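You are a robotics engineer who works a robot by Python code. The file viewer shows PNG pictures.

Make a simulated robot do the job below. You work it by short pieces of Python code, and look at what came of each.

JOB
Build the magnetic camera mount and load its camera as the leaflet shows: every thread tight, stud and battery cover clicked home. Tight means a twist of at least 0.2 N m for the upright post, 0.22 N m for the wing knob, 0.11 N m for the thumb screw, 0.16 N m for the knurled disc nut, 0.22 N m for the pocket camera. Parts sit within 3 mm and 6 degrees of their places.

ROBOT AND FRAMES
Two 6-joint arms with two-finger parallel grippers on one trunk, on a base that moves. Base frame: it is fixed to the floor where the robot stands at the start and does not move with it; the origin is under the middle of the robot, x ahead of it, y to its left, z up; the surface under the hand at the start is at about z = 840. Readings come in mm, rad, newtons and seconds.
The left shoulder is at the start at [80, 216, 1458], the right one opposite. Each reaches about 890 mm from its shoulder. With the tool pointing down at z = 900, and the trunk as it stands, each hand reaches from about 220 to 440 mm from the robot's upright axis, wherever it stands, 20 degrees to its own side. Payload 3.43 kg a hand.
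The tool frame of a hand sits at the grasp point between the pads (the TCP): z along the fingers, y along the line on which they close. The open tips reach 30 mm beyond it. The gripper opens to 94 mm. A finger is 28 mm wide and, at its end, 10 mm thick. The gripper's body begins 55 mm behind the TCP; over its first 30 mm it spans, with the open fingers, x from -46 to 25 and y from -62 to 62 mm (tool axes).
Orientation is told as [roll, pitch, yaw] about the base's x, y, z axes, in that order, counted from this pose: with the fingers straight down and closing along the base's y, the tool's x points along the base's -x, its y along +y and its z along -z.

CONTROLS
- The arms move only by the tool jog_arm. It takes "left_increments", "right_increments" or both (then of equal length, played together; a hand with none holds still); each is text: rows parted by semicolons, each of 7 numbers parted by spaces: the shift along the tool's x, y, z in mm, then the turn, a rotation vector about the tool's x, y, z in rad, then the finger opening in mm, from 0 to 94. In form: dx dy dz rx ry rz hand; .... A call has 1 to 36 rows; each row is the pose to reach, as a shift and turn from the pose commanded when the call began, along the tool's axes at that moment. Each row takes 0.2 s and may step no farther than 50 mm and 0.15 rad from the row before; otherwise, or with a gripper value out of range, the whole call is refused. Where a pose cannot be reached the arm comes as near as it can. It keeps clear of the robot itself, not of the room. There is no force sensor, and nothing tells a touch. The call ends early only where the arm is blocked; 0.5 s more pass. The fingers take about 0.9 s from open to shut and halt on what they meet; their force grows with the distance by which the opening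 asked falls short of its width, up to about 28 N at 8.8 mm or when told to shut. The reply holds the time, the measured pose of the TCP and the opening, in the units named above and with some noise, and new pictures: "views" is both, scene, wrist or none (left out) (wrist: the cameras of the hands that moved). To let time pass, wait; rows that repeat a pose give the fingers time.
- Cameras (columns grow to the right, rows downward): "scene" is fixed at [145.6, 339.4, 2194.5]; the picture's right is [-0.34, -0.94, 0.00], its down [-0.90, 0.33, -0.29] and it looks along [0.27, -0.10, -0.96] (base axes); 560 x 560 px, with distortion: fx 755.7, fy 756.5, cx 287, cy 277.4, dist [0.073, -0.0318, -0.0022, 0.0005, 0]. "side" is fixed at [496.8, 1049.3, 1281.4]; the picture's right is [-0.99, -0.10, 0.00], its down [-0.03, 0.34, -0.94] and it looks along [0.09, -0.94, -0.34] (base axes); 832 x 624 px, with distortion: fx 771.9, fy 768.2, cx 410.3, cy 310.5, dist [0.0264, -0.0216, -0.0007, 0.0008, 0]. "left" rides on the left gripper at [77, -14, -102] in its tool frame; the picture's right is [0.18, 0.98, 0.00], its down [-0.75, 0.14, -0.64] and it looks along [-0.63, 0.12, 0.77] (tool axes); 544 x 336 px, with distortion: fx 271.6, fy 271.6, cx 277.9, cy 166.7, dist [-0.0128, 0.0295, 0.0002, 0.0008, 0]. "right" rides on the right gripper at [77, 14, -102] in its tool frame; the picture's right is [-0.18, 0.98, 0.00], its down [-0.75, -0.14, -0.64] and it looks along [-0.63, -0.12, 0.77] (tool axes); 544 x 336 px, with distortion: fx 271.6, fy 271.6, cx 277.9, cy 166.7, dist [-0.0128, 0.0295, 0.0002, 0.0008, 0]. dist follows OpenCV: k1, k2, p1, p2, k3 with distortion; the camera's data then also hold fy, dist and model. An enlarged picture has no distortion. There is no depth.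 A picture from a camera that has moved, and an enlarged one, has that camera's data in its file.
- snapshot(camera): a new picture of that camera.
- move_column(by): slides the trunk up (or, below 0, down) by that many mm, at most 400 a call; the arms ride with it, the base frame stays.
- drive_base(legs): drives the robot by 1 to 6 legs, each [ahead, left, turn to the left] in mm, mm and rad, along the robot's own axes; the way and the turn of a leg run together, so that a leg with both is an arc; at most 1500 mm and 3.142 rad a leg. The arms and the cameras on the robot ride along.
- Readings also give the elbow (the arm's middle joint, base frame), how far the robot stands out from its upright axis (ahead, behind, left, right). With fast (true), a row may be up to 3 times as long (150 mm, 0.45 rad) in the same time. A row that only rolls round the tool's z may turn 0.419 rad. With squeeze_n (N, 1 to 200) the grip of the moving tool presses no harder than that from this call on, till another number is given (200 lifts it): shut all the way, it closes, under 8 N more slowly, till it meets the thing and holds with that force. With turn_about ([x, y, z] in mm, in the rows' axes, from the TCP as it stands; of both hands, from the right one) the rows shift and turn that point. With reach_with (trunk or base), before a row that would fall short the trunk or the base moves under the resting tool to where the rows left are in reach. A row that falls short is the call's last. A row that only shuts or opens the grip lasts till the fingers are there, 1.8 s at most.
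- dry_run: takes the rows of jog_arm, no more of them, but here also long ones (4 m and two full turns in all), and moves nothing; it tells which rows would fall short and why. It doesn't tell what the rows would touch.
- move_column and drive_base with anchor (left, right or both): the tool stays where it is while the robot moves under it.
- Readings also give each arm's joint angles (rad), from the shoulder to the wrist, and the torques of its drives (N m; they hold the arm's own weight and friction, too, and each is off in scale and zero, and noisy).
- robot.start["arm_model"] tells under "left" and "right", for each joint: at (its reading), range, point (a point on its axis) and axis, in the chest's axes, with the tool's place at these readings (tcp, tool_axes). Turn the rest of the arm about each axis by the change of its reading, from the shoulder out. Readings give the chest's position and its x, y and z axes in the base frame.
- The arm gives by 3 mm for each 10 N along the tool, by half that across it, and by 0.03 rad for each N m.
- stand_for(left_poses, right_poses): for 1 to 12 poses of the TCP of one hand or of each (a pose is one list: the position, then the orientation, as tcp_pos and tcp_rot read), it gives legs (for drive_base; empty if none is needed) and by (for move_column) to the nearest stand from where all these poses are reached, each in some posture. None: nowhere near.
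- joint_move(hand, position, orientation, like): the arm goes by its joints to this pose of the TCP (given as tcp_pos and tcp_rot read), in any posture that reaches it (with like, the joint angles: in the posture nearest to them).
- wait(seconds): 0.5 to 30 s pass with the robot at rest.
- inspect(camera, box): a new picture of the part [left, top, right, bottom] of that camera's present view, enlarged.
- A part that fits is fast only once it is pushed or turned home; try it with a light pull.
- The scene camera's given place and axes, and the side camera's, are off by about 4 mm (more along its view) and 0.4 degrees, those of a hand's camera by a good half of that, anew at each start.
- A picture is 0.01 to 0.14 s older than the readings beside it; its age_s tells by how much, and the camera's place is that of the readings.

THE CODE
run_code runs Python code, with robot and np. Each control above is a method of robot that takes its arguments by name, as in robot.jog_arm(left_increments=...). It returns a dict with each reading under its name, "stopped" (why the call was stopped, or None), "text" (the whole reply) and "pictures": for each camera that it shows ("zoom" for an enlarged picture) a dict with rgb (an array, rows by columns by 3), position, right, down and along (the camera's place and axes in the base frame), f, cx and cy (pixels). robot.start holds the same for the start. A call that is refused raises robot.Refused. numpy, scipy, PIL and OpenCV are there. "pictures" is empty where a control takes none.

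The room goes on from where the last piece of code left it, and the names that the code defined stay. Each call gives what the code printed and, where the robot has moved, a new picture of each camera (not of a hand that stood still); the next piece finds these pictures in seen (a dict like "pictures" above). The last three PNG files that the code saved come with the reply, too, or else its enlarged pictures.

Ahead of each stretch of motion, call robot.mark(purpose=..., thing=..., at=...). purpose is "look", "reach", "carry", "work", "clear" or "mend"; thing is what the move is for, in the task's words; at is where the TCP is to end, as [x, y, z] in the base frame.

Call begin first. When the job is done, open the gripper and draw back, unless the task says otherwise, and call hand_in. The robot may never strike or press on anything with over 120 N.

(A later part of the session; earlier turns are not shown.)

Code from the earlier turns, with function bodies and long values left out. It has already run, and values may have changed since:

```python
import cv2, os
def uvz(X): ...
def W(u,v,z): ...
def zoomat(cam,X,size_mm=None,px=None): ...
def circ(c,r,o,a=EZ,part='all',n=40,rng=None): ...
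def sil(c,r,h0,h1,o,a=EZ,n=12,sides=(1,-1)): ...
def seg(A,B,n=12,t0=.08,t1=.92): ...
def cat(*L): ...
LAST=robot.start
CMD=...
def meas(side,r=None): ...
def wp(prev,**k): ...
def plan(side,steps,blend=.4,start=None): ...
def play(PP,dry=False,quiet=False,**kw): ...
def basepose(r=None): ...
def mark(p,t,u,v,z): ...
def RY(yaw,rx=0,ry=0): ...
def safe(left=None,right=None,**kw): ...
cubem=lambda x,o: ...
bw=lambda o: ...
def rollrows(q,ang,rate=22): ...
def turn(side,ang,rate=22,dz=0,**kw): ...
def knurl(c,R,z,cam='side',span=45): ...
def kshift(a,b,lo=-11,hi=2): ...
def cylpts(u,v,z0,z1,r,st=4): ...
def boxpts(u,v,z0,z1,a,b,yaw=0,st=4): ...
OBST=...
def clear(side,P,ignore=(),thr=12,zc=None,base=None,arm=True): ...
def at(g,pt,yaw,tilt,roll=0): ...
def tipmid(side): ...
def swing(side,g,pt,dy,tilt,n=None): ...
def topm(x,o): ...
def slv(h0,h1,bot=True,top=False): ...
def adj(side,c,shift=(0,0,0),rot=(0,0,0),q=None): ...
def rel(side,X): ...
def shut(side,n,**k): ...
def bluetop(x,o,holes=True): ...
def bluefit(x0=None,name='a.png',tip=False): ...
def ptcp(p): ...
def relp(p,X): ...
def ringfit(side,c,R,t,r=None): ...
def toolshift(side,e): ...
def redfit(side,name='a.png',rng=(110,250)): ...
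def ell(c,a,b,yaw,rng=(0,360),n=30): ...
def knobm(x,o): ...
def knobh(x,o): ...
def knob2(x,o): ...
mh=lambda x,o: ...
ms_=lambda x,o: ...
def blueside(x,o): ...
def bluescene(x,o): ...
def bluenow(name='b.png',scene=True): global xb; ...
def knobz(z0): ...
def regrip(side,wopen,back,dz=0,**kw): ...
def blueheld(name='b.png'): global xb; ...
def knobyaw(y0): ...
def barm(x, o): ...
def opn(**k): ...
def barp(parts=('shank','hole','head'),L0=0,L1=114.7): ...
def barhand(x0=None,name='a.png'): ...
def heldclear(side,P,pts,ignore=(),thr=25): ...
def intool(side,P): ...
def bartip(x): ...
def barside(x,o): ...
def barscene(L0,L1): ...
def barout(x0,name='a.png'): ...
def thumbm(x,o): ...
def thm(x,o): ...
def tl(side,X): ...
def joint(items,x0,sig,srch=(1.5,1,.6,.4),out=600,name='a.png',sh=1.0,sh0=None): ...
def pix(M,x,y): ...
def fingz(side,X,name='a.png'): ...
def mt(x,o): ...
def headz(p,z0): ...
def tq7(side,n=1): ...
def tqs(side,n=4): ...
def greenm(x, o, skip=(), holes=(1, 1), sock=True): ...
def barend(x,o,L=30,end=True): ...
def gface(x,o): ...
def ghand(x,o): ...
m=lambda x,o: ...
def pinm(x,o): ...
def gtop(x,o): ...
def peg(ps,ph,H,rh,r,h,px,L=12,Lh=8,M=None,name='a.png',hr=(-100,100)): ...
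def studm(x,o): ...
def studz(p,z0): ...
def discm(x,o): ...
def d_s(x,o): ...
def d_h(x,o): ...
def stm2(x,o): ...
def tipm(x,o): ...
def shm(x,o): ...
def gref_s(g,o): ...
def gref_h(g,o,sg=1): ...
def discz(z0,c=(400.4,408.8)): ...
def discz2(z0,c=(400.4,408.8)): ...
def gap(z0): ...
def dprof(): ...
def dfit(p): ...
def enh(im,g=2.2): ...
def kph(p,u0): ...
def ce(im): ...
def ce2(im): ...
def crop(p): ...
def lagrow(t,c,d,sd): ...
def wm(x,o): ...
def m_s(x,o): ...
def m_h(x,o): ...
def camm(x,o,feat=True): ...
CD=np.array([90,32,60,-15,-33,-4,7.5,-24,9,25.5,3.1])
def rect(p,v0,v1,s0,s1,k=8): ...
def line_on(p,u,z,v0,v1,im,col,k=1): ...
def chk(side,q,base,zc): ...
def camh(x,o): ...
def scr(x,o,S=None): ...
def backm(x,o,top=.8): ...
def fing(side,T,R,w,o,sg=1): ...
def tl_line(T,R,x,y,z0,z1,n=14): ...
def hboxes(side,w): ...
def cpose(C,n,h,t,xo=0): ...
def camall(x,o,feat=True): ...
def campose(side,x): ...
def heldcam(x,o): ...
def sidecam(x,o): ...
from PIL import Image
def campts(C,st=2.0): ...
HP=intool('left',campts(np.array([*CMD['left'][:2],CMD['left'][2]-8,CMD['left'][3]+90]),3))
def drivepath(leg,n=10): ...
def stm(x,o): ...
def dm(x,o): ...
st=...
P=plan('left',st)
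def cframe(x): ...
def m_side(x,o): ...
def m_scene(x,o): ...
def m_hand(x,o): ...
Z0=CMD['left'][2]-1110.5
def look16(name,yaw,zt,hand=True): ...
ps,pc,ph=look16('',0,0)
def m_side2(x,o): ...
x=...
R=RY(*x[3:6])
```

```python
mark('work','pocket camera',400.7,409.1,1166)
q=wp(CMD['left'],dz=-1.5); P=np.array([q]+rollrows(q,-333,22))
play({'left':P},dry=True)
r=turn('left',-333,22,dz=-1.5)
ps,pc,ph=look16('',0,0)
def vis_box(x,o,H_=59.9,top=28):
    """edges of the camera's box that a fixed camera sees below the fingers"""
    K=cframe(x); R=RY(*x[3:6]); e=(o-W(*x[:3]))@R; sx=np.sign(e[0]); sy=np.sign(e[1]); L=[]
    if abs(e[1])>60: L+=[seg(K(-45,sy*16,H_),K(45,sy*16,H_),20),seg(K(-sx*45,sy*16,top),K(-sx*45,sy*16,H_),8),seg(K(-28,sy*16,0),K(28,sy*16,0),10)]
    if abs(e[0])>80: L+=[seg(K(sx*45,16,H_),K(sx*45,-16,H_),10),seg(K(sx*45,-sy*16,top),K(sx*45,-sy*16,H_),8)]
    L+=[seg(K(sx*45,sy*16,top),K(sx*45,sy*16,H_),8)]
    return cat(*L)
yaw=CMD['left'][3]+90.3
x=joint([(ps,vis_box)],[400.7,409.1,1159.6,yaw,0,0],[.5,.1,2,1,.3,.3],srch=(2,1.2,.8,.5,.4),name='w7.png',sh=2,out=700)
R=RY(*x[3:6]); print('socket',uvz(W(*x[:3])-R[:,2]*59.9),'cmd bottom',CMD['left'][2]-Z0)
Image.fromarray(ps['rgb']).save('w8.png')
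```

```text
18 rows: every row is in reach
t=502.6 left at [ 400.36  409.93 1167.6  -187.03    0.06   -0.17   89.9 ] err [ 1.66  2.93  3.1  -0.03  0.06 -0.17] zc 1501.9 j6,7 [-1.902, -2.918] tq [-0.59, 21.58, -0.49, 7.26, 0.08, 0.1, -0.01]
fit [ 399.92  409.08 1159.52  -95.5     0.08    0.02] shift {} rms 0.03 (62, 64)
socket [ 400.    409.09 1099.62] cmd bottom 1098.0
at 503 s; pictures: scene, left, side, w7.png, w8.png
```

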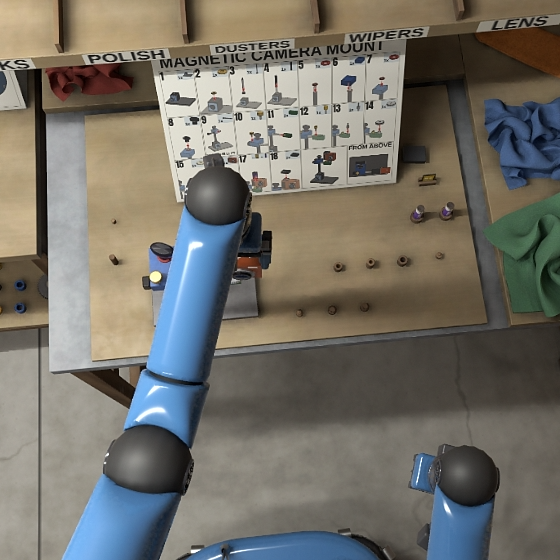

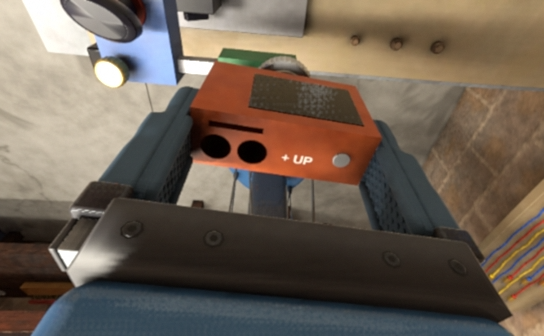

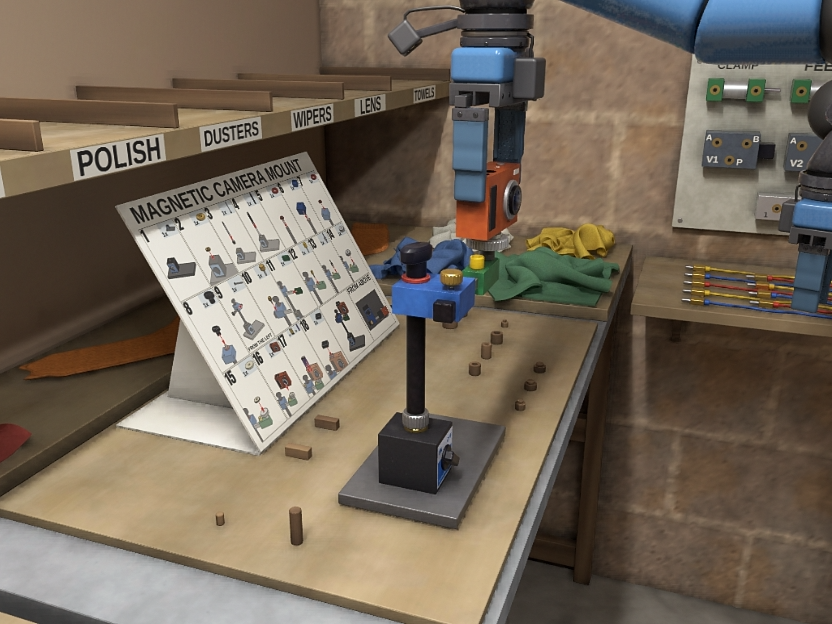

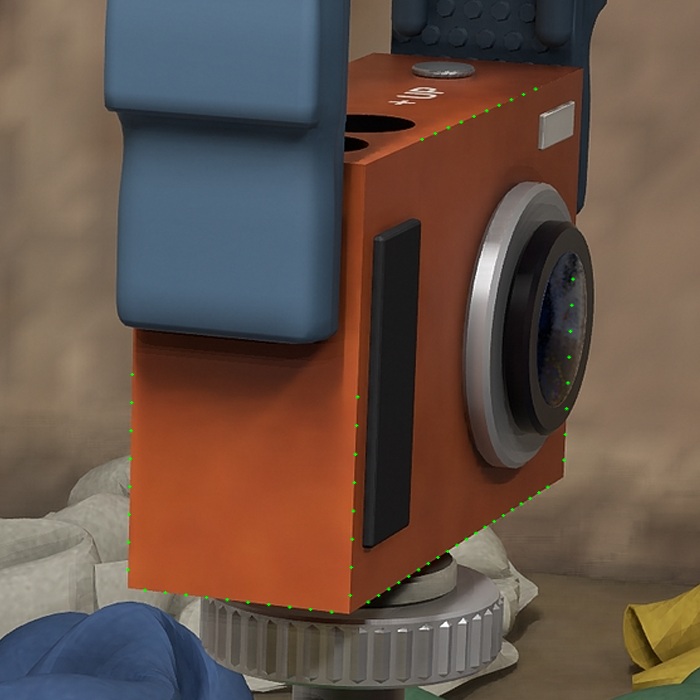

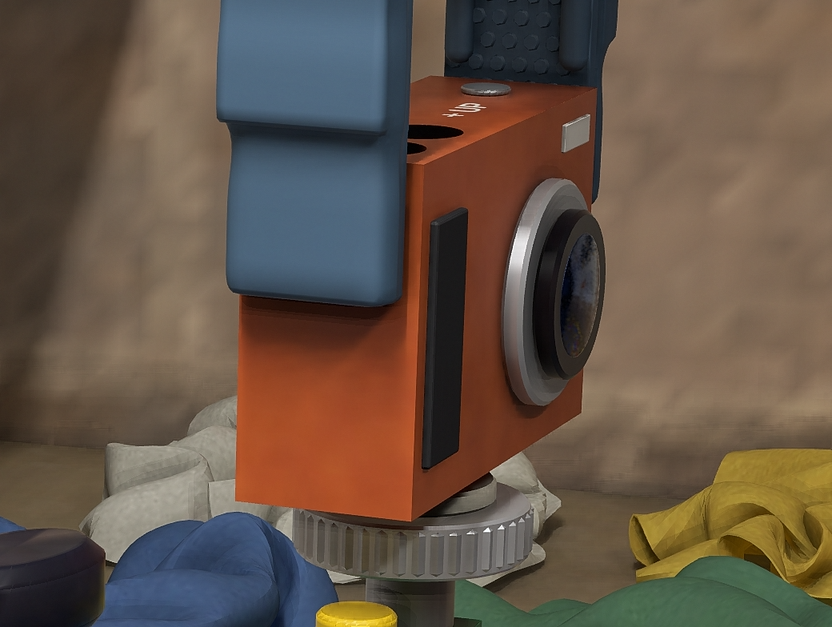

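```python
def cycle(back,ztop,wopen,ang,rate=22,relax=0,hold=0,push=1.3,wturn=60,depth=9.5,**kw):
    q=CMD['left'].copy(); P=[]
    if relax: q=wp(q,dz=relax); P.append(q)
    q=wp(q,w=wopen); P.append(q)
    zl=ztop+35.5
    if zl-q[2]>20: P.append(wp(q,z=(q[2]+zl)/2))
    q=wp(q,z=zl); P+=[q]*(1+hold)
    rr=rollrows(q,back-q[3],23)
    for i,a in enumerate(rr): a[6]=wopen+(wturn-wopen)*min(1,(i+1)/4)
    P+=rr; q=P[-1]
    q=wp(q,z=ztop+30-depth); P+=[q,q]
    q=wp(q,w=0); P.append(q); n1=len(P)
    P2=[]
    if ang:
        q=wp(q,dz=-push); P2=[q]+rollrows(q,ang,rate); P2.append(P2[-1])
    return np.array(P),np.array(P2)
P1,P2=cycle(84,1159.5,94,-272,relax=1.5,hold=1)
print(len(P1),len(P2)); print(P1.round(1))
play({'left':np.vstack([P1,P2])},dry=True)
OBST['camera']=campts(np.array([398.7,407,1159.5,-96]))
clear('left',P1[:-1],thr=15)
```

```text
21 16
[[ 398.7  407.  1166.  -187.     0.     0.     0. ]
 [ 398.7  407.  1166.  -187.     0.     0.    94. ]
 [ 398.7  407.  1180.5 -187.     0.     0.    94. ]
 [ 398.7  407.  1195.  -187.     0.     0.    94. ]
 [ 398.7  407.  1195.  -187.     0.     0.    94. ]
 [ 398.7  407.  1195.  -175.7    0.     0.    85.5]
 [ 398.7  407.  1195.  -153.1    0.     0.    77. ]
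 [ 398.7  407.  1195.  -130.5    0.     0.    68.5]
 [ 398.7  407.  1195.  -108.     0.     0.    60. ]
 [ 398.7  407.  1195.   -85.4    0.     0.    60. ]
 [ 398.7  407.  1195.   -62.8    0.     0.    60. ]
 [ 398.7  407.  1195.   -40.2    0.     0.    60. ]
 [ 398.7  407.  1195.   -17.6    0.     0.    60. ]
 [ 398.7  407.  1195.     5.     0.     0.    60. ]
 [ 398.7  407.  1195.    27.5    0.     0.    60. ]
 [ 398.7  407.  1195.    50.1    0.     0.    60. ]
 [ 398.7  407.  1195.    72.7    0.     0.    60. ]
 [ 398.7  407.  1195.    84.     0.     0.    60. ]
 [ 398.7  407.  1180.    84.     0.     0.    60. ]
 [ 398.7  407.  1180.    84.     0.     0.    60. ]
 [ 398.7  407.  1180.    84.     0.     0.     0. ]]
37 rows: every row is in reach
clearance left {'camera': (0.0, 'f+', 0.0)}
at 503 s; pictures: scene, side
```

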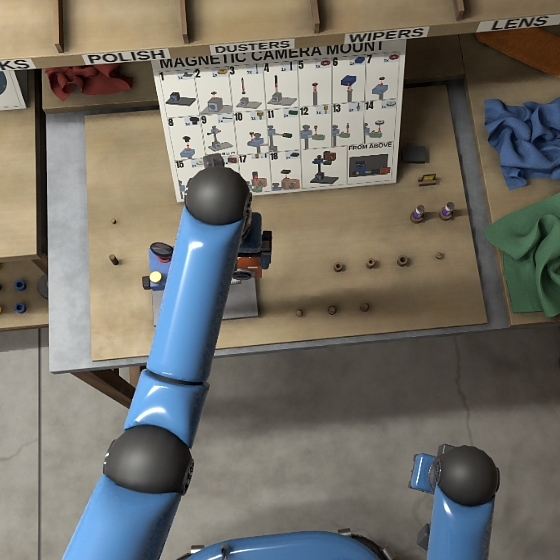

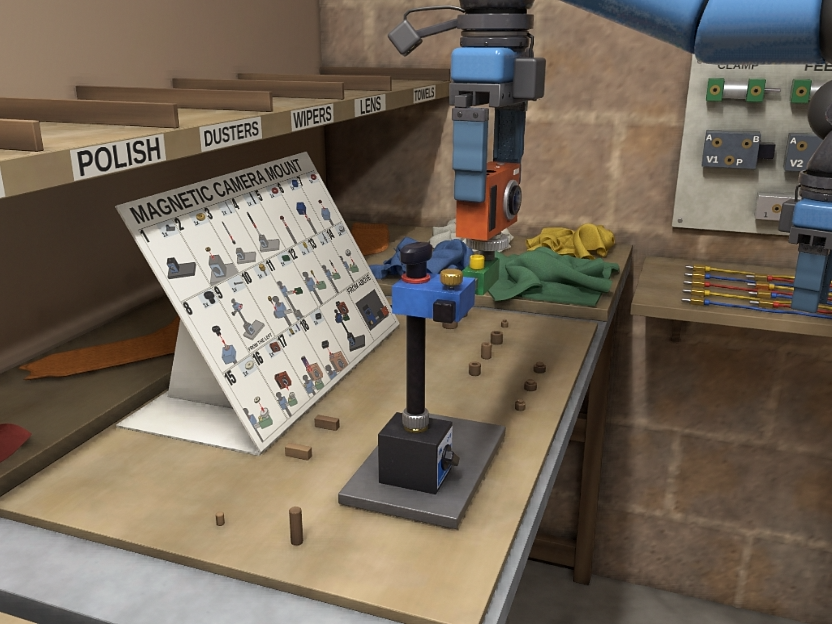

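```python
r=play({'left':P1[:-1]})
ps,pc,ph=look16('',0,0)
def topm(x,o):
    K=cframe(x); R=RY(*x[3:6]); c=W(*x[:3]); e=(o-c)@R; sx=np.sign(e[0]); L=[seg(K(sx*45,16,0),K(sx*45,-16,0),8),seg(K(sx*45,16,0),K(sx*17,16,0),8),seg(K(sx*45,-16,0),K(sx*17,-16,0),8),seg(K(-sx*45,16,0),K(-sx*45,-16,0),8),
      circ(c+R[:,0]*CD[3]+R[:,1]*CD[5],CD[6],o,R[:,2],n=14),circ(c+R[:,0]*CD[4]+R[:,1]*CD[5],CD[6],o,R[:,2],n=14)]
    return cat(*L)
x=joint([(ps,vis_box),(ph,topm)],[400.3,409.1,1159.5,-96,0,0],[1,.5,2,2,.5,.5],srch=(2,1.2,.8,.5,.4),name='x1.png',sh=2,out=700)
print(campose('left',x))
Image.fromarray(ps['rgb']).save('x2.png')
```

```text
t=506.9 left at [ 400.92  409.35 1182.2    84.28    0.23   -0.06   59.8 ] err [ 2.22  2.35  2.2   0.28  0.23 -0.06] zc 1501.9 j6,7 [-1.934, 1.813] tq [-0.07, 21.2, -0.68, 7.71, 0.07, -0.08, -0.02]
fit [ 399.69  408.86 1159.64  -96.47    0.16    0.09] shift {'left': array([ 1.77, -0.94,  0.06])} rms 0.17 (121, 124)
in tool [ 0.61  0.73 20.23] commanded frame [ 397.91  406.47 1159.77] yaw -96.61 lean [-0.04  0.04]
[ 397.91  406.47 1159.77  -96.61    0.      0.  ]
at 507 s; pictures: scene, left, side, x1.png, x2.png
```

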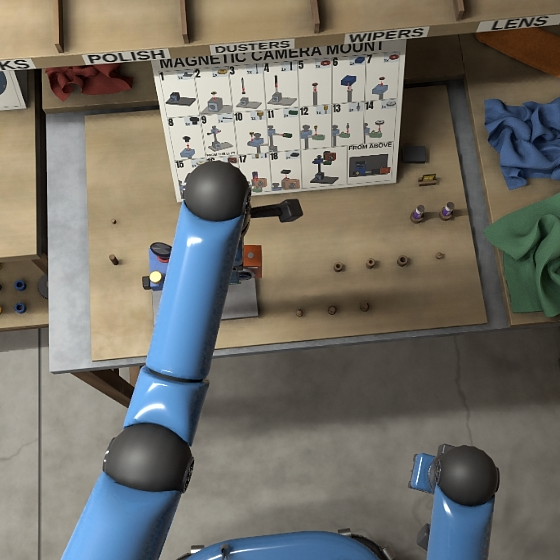

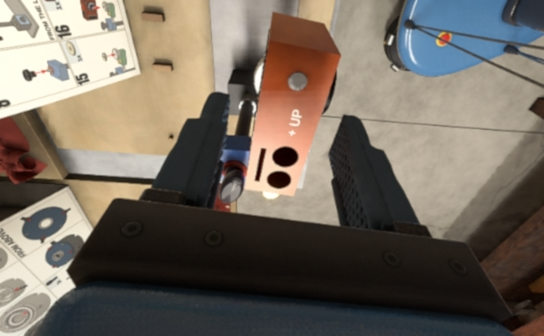

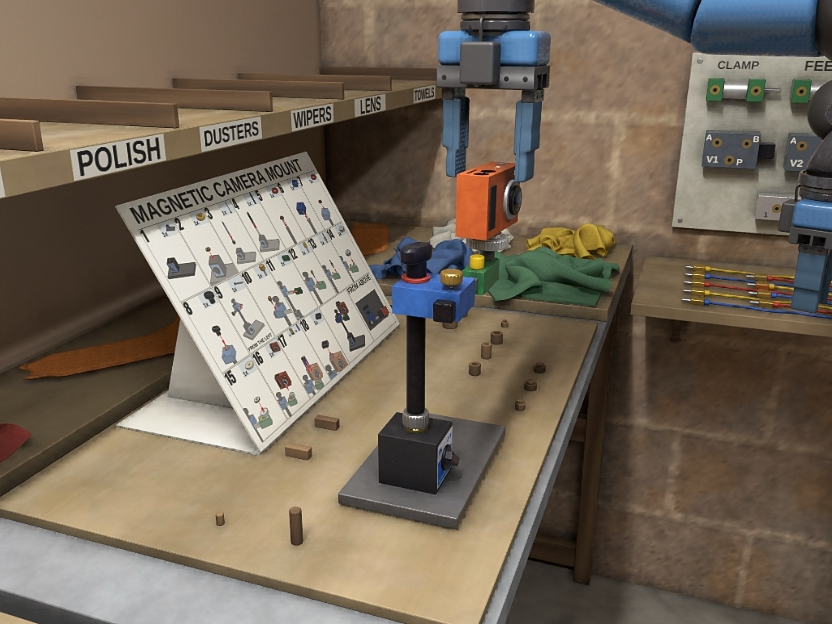

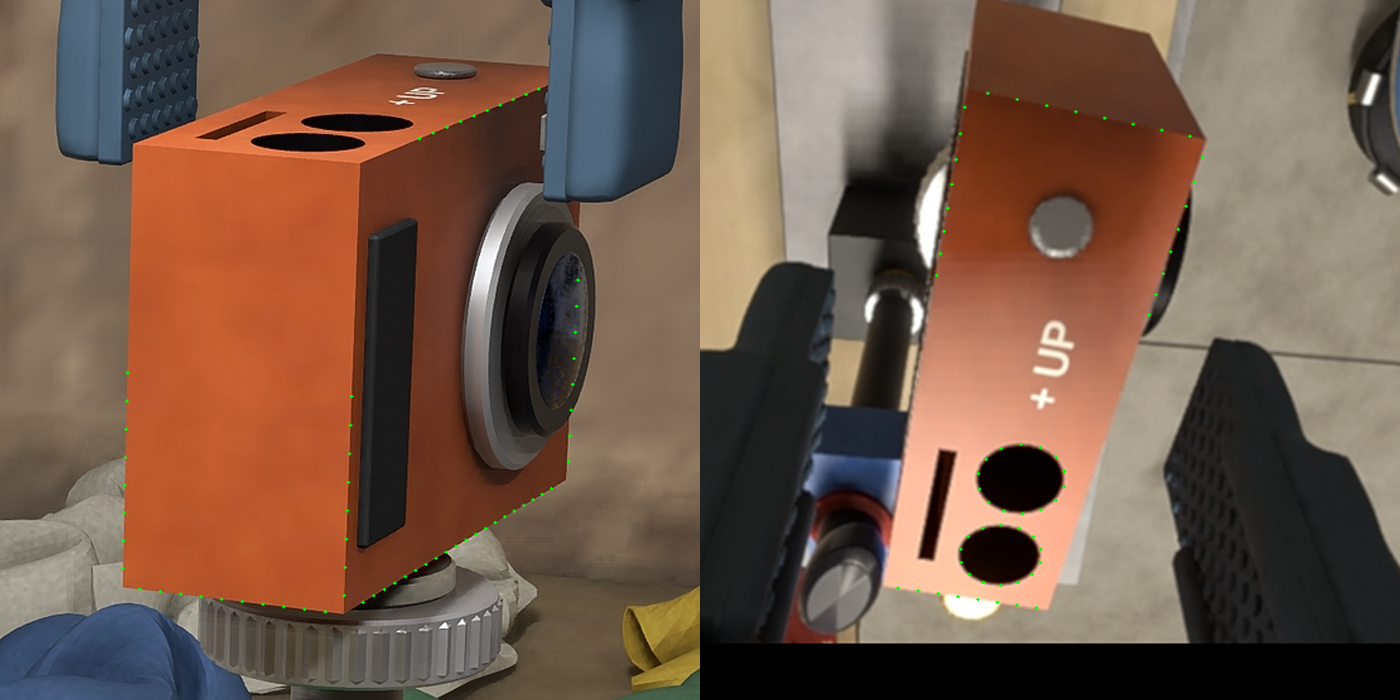

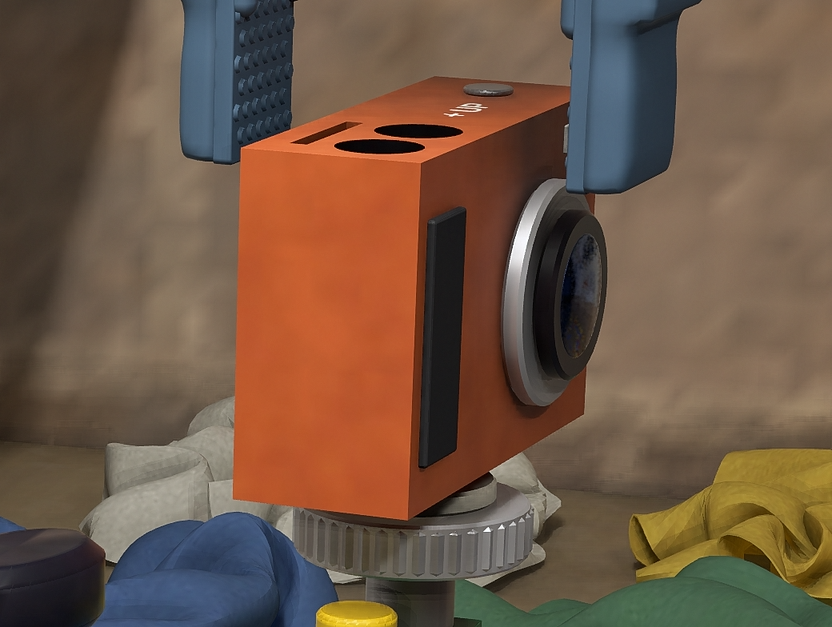

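```python
q=wp(CMD['left'],du=-.6,dv=-.5); q0=wp(q,w=0); q1=wp(q0,dz=-1.2,du=.2)
P=np.array([q,q0,q1]+rollrows(q1,-272,22)); P=np.vstack([P,P[-1:]])
r=play({'left':P},squeeze_n=200)
def look(name,yaw,zt):
    ps,pc,ph=look16('',0,0)
    x=joint([(ps,vis_box),(ph,topm)],[400.1,409.1,zt,yaw,0,0],[1,.15,2,2,.3,.3],srch=(2,1.2,.8,.5,.4),name=name,sh=2,out=700)
    print(campose('left',x)); R=RY(*x[3:6]); print('socket',uvz(W(*x[:3])-R[:,2]*59.9)); look.p=(ps,pc,ph); return x
x=look('x3.png',-8,1158.6)
```

```text
t=511.3 left at [ 400.59  407.82 1181.5  -188.06   -0.06   -0.11   31.2 ] err [ 2.29  1.32  2.7  -0.06 -0.06 -0.11] zc 1501.9 j6,7 [-1.93, -2.936] tq [0.01, 21.93, -0.71, 7.54, -0.13, 0.16, 0.0]
fit [ 400.15  409.05 1158.84   -8.09   -0.3     0.07] shift {'left': array([ 1.01, -2.07,  1.9 ])} rms 0.21 (117, 124)
in tool [ 0.08  0.09 19.87] commanded frame [ 398.36  406.4  1158.93] yaw -8.25 lean [0.17 0.49]
[ 398.36  406.4  1158.93   -8.25    0.      0.  ]
socket [ 400.03  408.74 1098.94]
at 511 s; pictures: scene, left, side, x3.png
```

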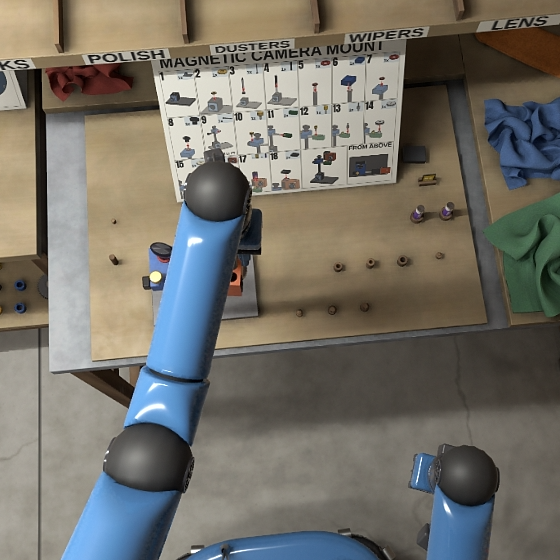

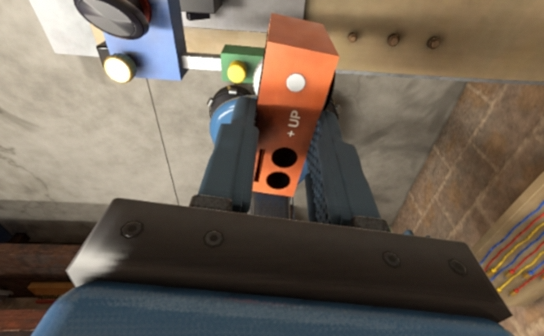

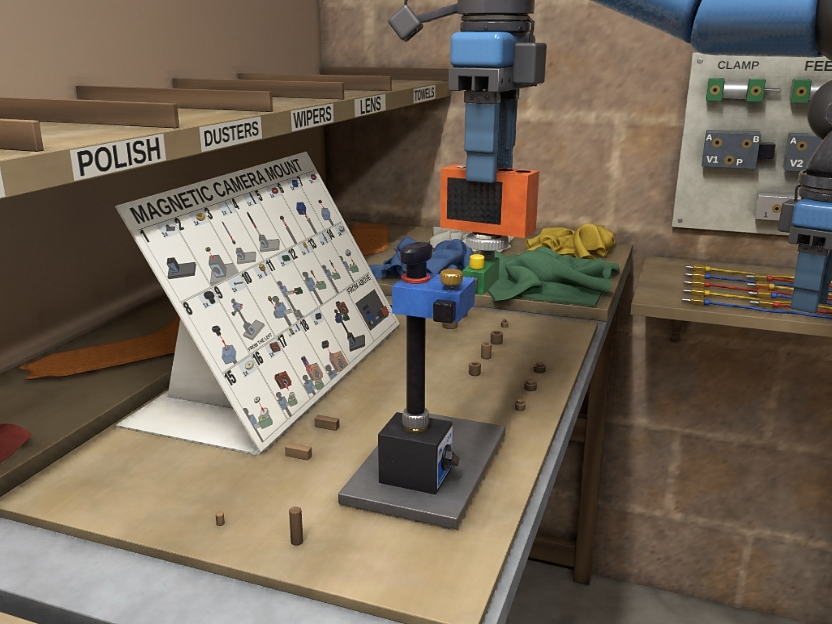

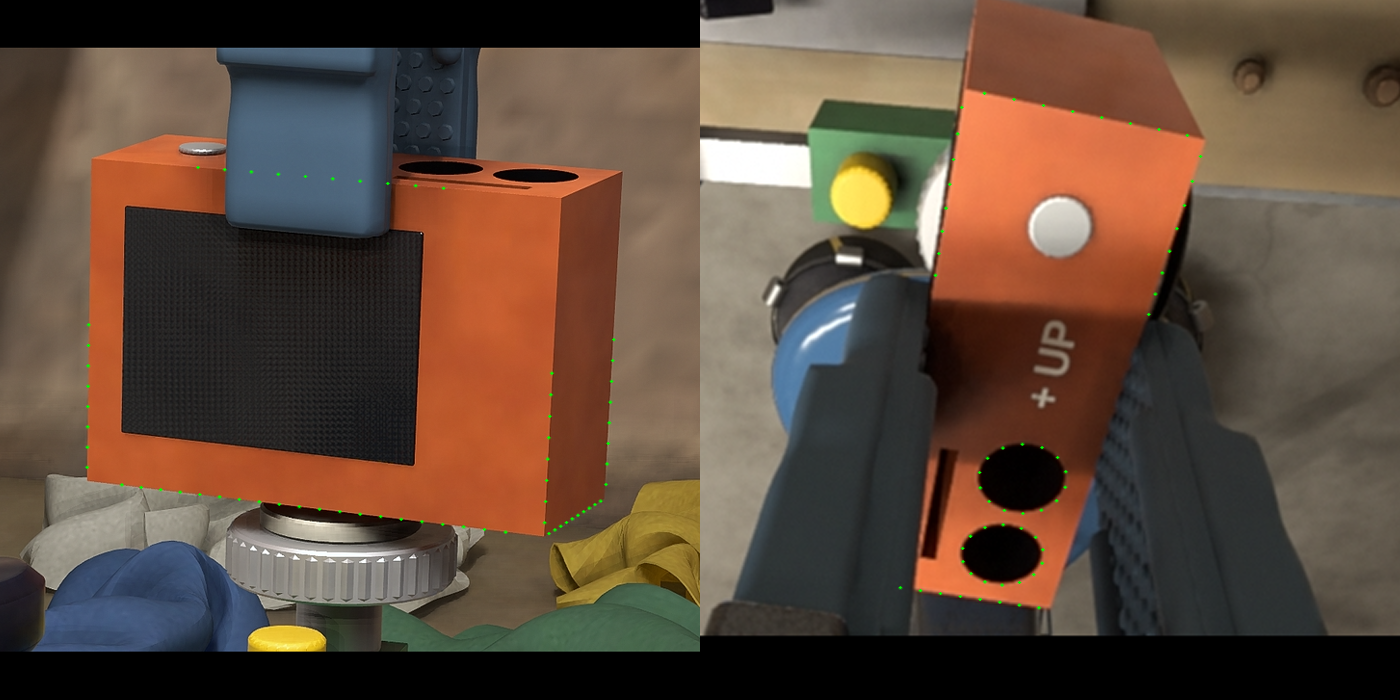

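```python
P1,P2=cycle(149,1158.8,60,-337,push=1.3)
print(len(P1),len(P2))
r=play({'left':P1},quiet=True)
print(meas('left'))
r=play({'left':P2})
x=look('x4.png',-8,1157.6)
```

```text
21 19
[ 401.33  409.35 1181.8   149.14   -0.17   -0.17   31.2 ]
t=521.2 left at [ 401.14  408.89 1182.4  -188.17   -0.17   -0.23   31.2 ] err [ 2.84  2.39  4.4  -0.17 -0.17 -0.23] zc 1503.4 j6,7 [-1.93, -2.939] tq [0.2, 19.96, -0.59, 6.98, 0.18, 0.09, -0.09]
fit [ 399.83  409.07 1157.25   -7.76   -0.16   -0.01] shift {'left': array([ 0.08, -1.11,  1.77])} rms 0.21 (115, 124)
in tool [-0.38 -0.19 21.78] commanded frame [ 397.95  406.74 1156.22] yaw -7.62 lean [0.36 0.45]
[ 397.95  406.74 1156.22   -7.62    0.      0.  ]
socket [ 399.82  408.9  1097.35]
at 521 s; pictures: scene, side, x4.png
```

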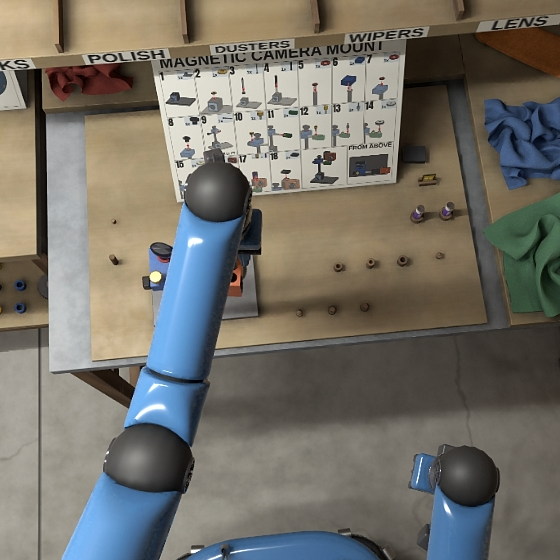

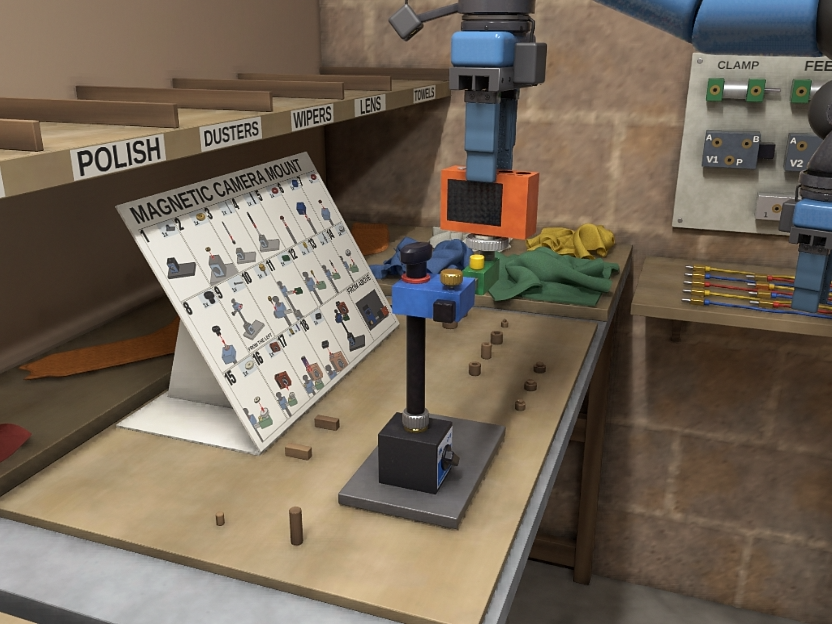

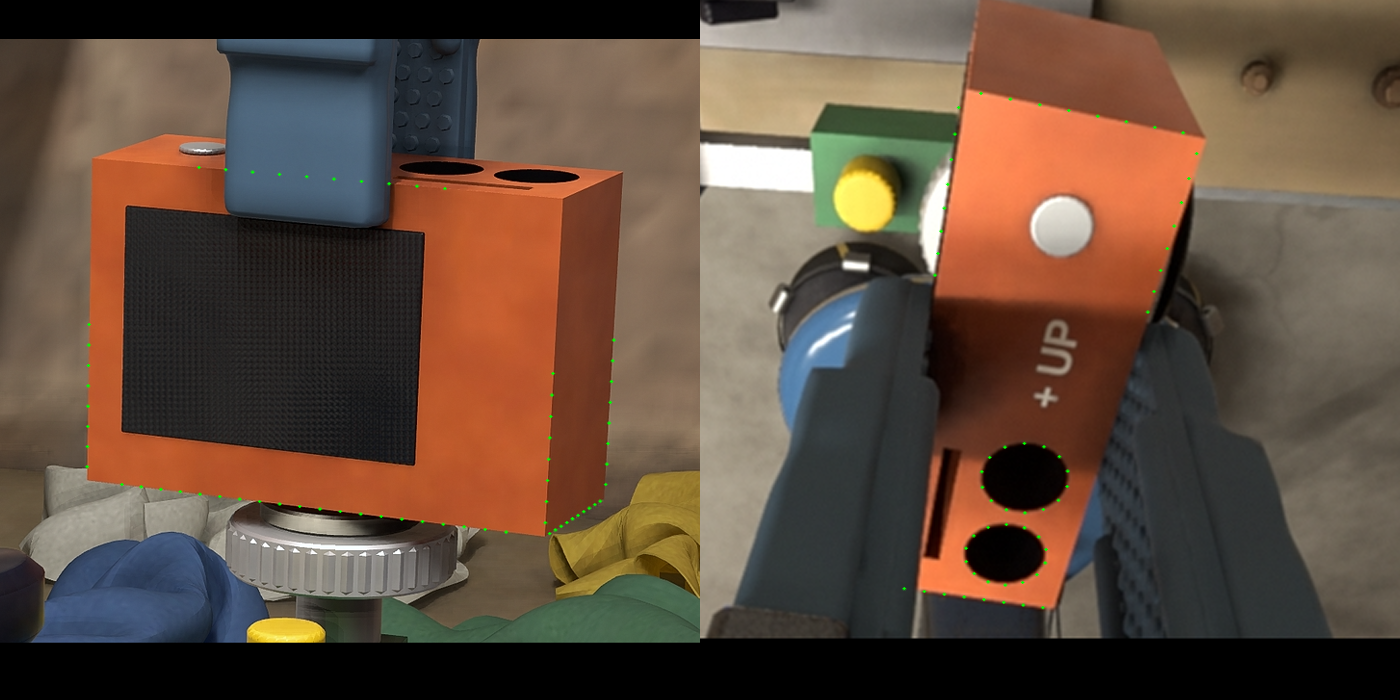

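```python
P1,P2=cycle(149,1156.4,60,-337,push=1.3)
r=play({'left':P1},quiet=True)
print(meas('left'))
r=play({'left':P2})
x=look('x5.png',-8,1156.1)
ps=zoomat('side',W(400.3,409,1095),60); Image.fromarray(ps['rgb']).save('x6.png')
```

```text
[ 399.98  408.18 1179.3   148.91    0.06    0.06   31.2 ]
t=531.2 left at [ 399.84  407.93 1178.6  -188.12   -0.17   -0.06   31.2 ] err [ 1.54  1.43  3.   -0.12 -0.17 -0.06] zc 1502.1 j6,7 [-1.925, -2.937] tq [0.08, 21.09, -0.98, 7.26, 0.0, -0.02, -0.08]
fit [ 399.09  409.09 1156.32   -8.27   -0.25   -0.09] shift {'left': array([ 0.09, -0.02,  0.66])} rms 0.22 (117, 124)
in tool [-0.51  0.14 19.89] commanded frame [ 397.78  406.43 1155.71] yaw -8.10 lean [0.19 0.27]
[ 397.78  406.43 1155.71   -8.1     0.      0.  ]
socket [ 399.15  408.81 1096.42]
at 531 s; pictures: scene, left, side, x5.png, x6.png
```

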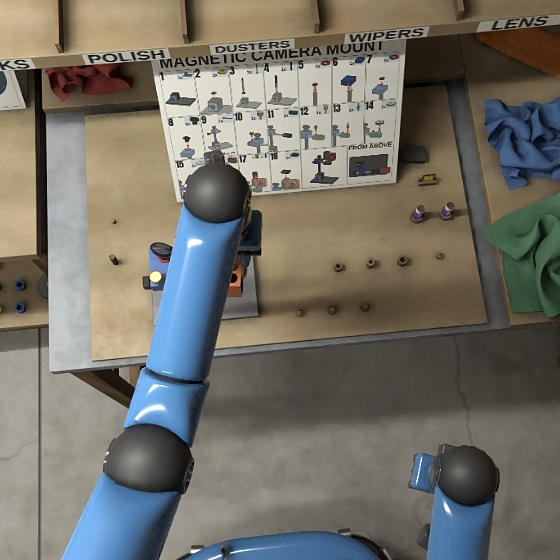

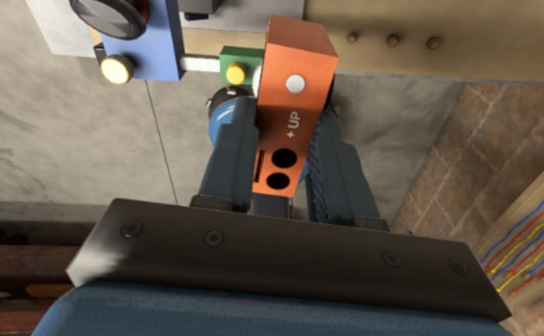

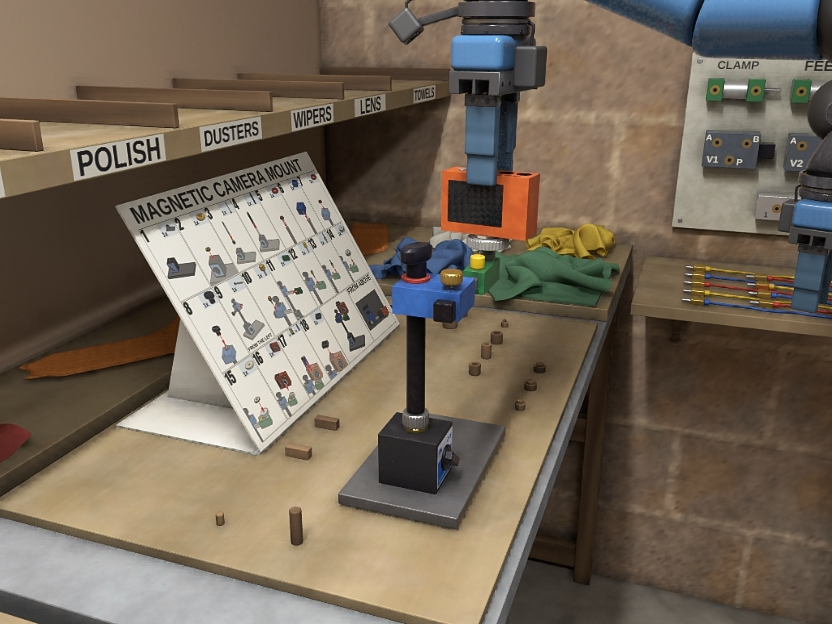

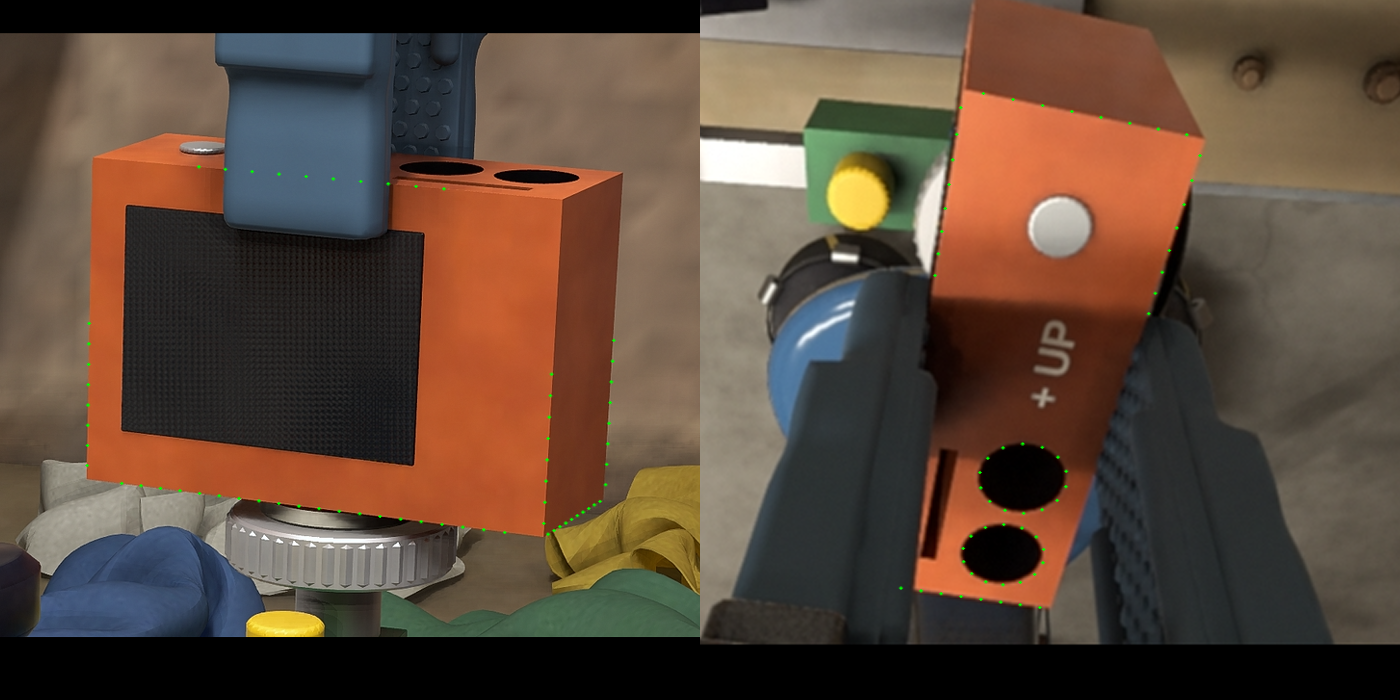

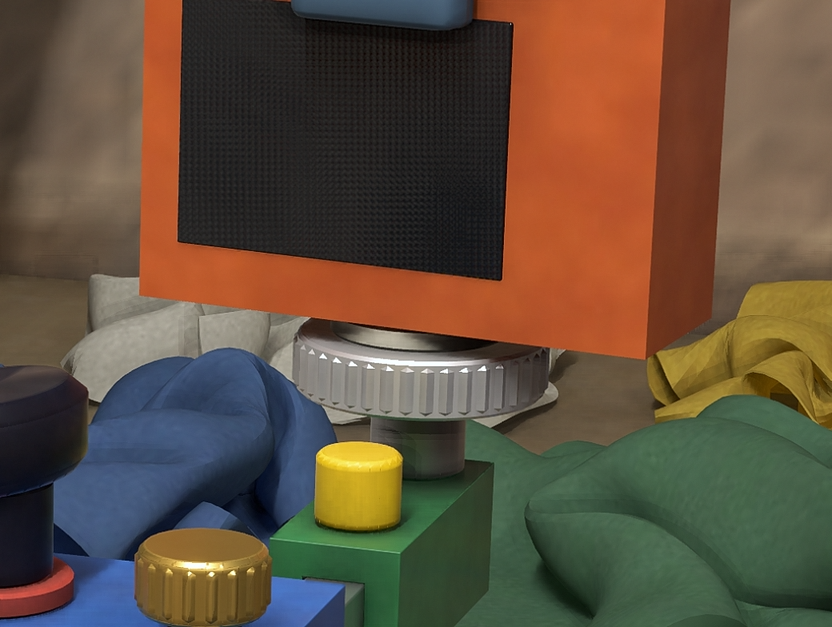

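```python
CMD['left'][0]+=0
P1,_=cycle(149,1155.7,60,0)
P1[2:,0]=P1[2:,0]; 
P1[1:,0]-=.2   # centre on the camera while lifting
r=play({'left':P1},squeeze_n=10)
q=wp(CMD['left'],dz=-.8,du=.8)
dl=[11,22,22,22,22,15]+[8]*27+[5]; s=np.cumsum(dl)*337/np.sum(dl)
P2=np.array([q]+[wp(q,dyaw=-a) for a in s]); print(len(P2))
r=play({'left':P2})
ps=zoomat('side',W(400.3,409,1125),100); Image.fromarray(ps['rgb']).save('y1.png')
x=look('y2.png',-4,1155.4)
```

```text
t=538.9 left at [ 400.84  410.05 1178.9   149.2    -0.23    0.11   31.8 ] err [ 2.74  3.55  2.7   0.2  -0.23  0.11] zc 1502.1 j6,7 [-1.925, 2.948] tq [-0.47, 20.76, -0.71, 7.63, 0.13, -0.19, -0.02]
35
t=546.3 left at [ 397.94  411.68 1178.2  -186.51    0.8     0.23   52.8 ] err [-0.96  5.18  2.8   1.49  0.8   0.23] zc 1502.1 j6,7 [-1.936, -2.911] tq [-3.09, 23.13, -0.93, 8.03, 0.35, 1.5, -0.53]
fit [ 400.79  409.1  1155.6    -5.62   -0.01    0.06] shift {'left': array([-1.72, -0.43, -0.64])} rms 0.16 (38, 124)
in tool [ 2.81  1.68 22.89] commanded frame [ 401.45  404.44 1152.51] yaw -7.24 lean [-0.64 -0.19]
[ 401.45  404.44 1152.51   -7.24    0.      0.  ]
socket [ 400.72  409.1  1095.7 ]
at 546 s; pictures: scene, left, side, y1.png, y2.png
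```

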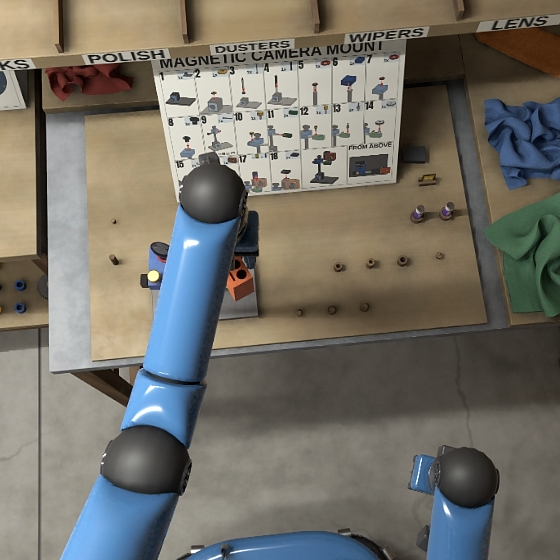

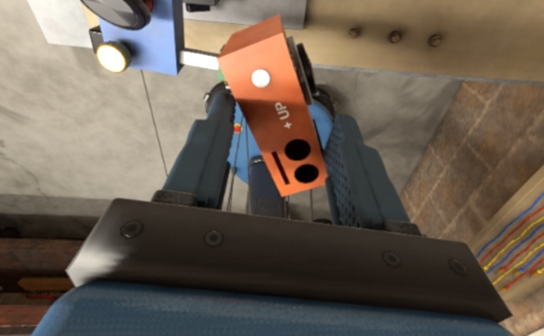

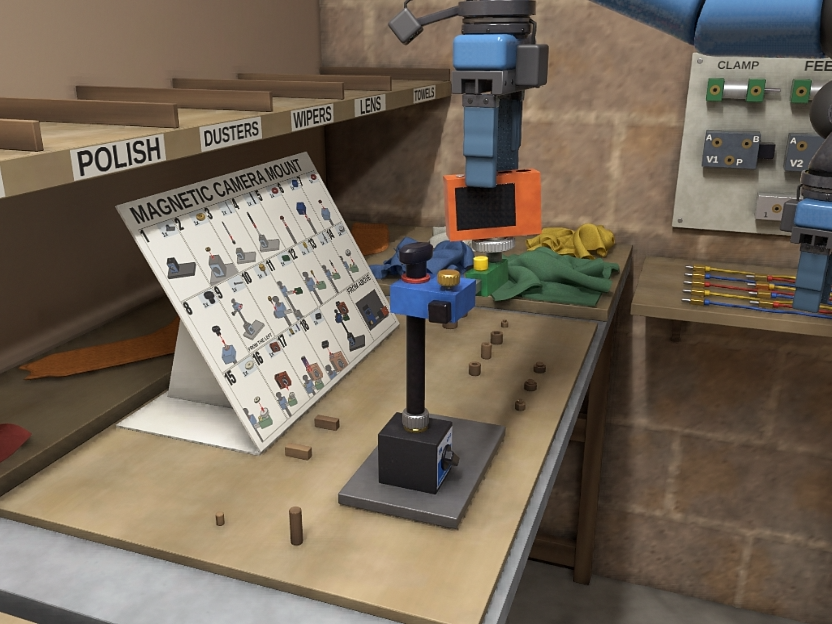

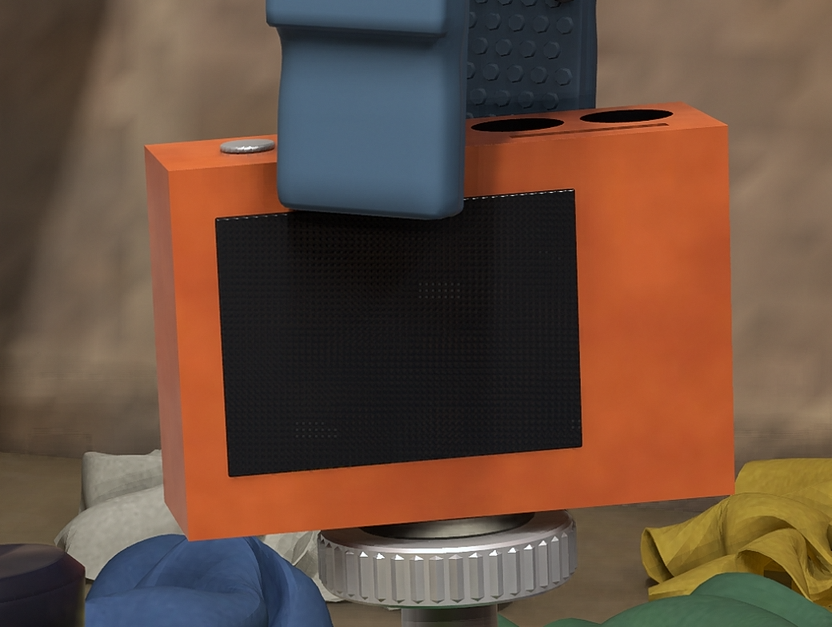

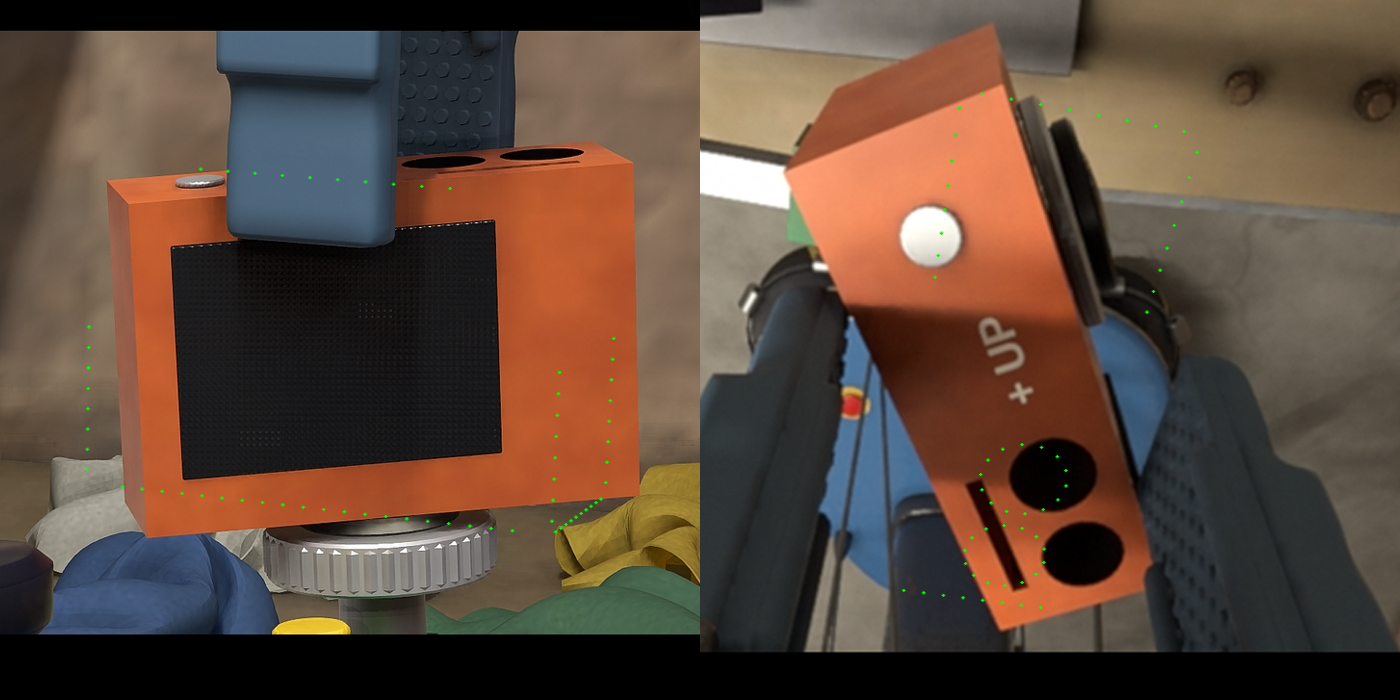

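```python
a=zoomat('side',W(410,450,1090),150); b=zoomat('scene',W(420,470,1080),200); c=zoomat('side',W(438,513,940),110)
ph=dict(robot.snapshot(camera='left')['pictures']['left'],cam='left')
Image.fromarray(a['rgb']).save('y3.png'); Image.fromarray(b['rgb']).save('y4.png'); Image.fromarray(cv2.resize(ph['rgb'],None,fx=2.2,fy=2.2,interpolation=cv2.INTER_CUBIC)).save('y5.png')
ps,pc,ph2=look16('',0,0)
x=joint([(ps,vis_box),(ph2,topm)],[396,409.1,1155.4,21,0,3],[4,2,2,4,3,3],srch=(4,3,2,1.2,.8,.5,.4),name='y2.png',sh=2,out=700)
R=RY(*x[3:6]); print('socket',uvz(W(*x[:3])-R[:,2]*59.9),'lean',np.degrees(uvz(R[:,2])[:2]))
```

```text
fit [ 398.43  410.96 1154.72   24.32    2.68    3.96] shift {'left': array([-0.06,  0.08,  1.19])} rms 0.15 (118, 124)
socket [ 393.51  411.81 1095.03] lean [ 4.7  -0.81]
at 546 s; pictures: y4.png, y5.png, y2.png
```

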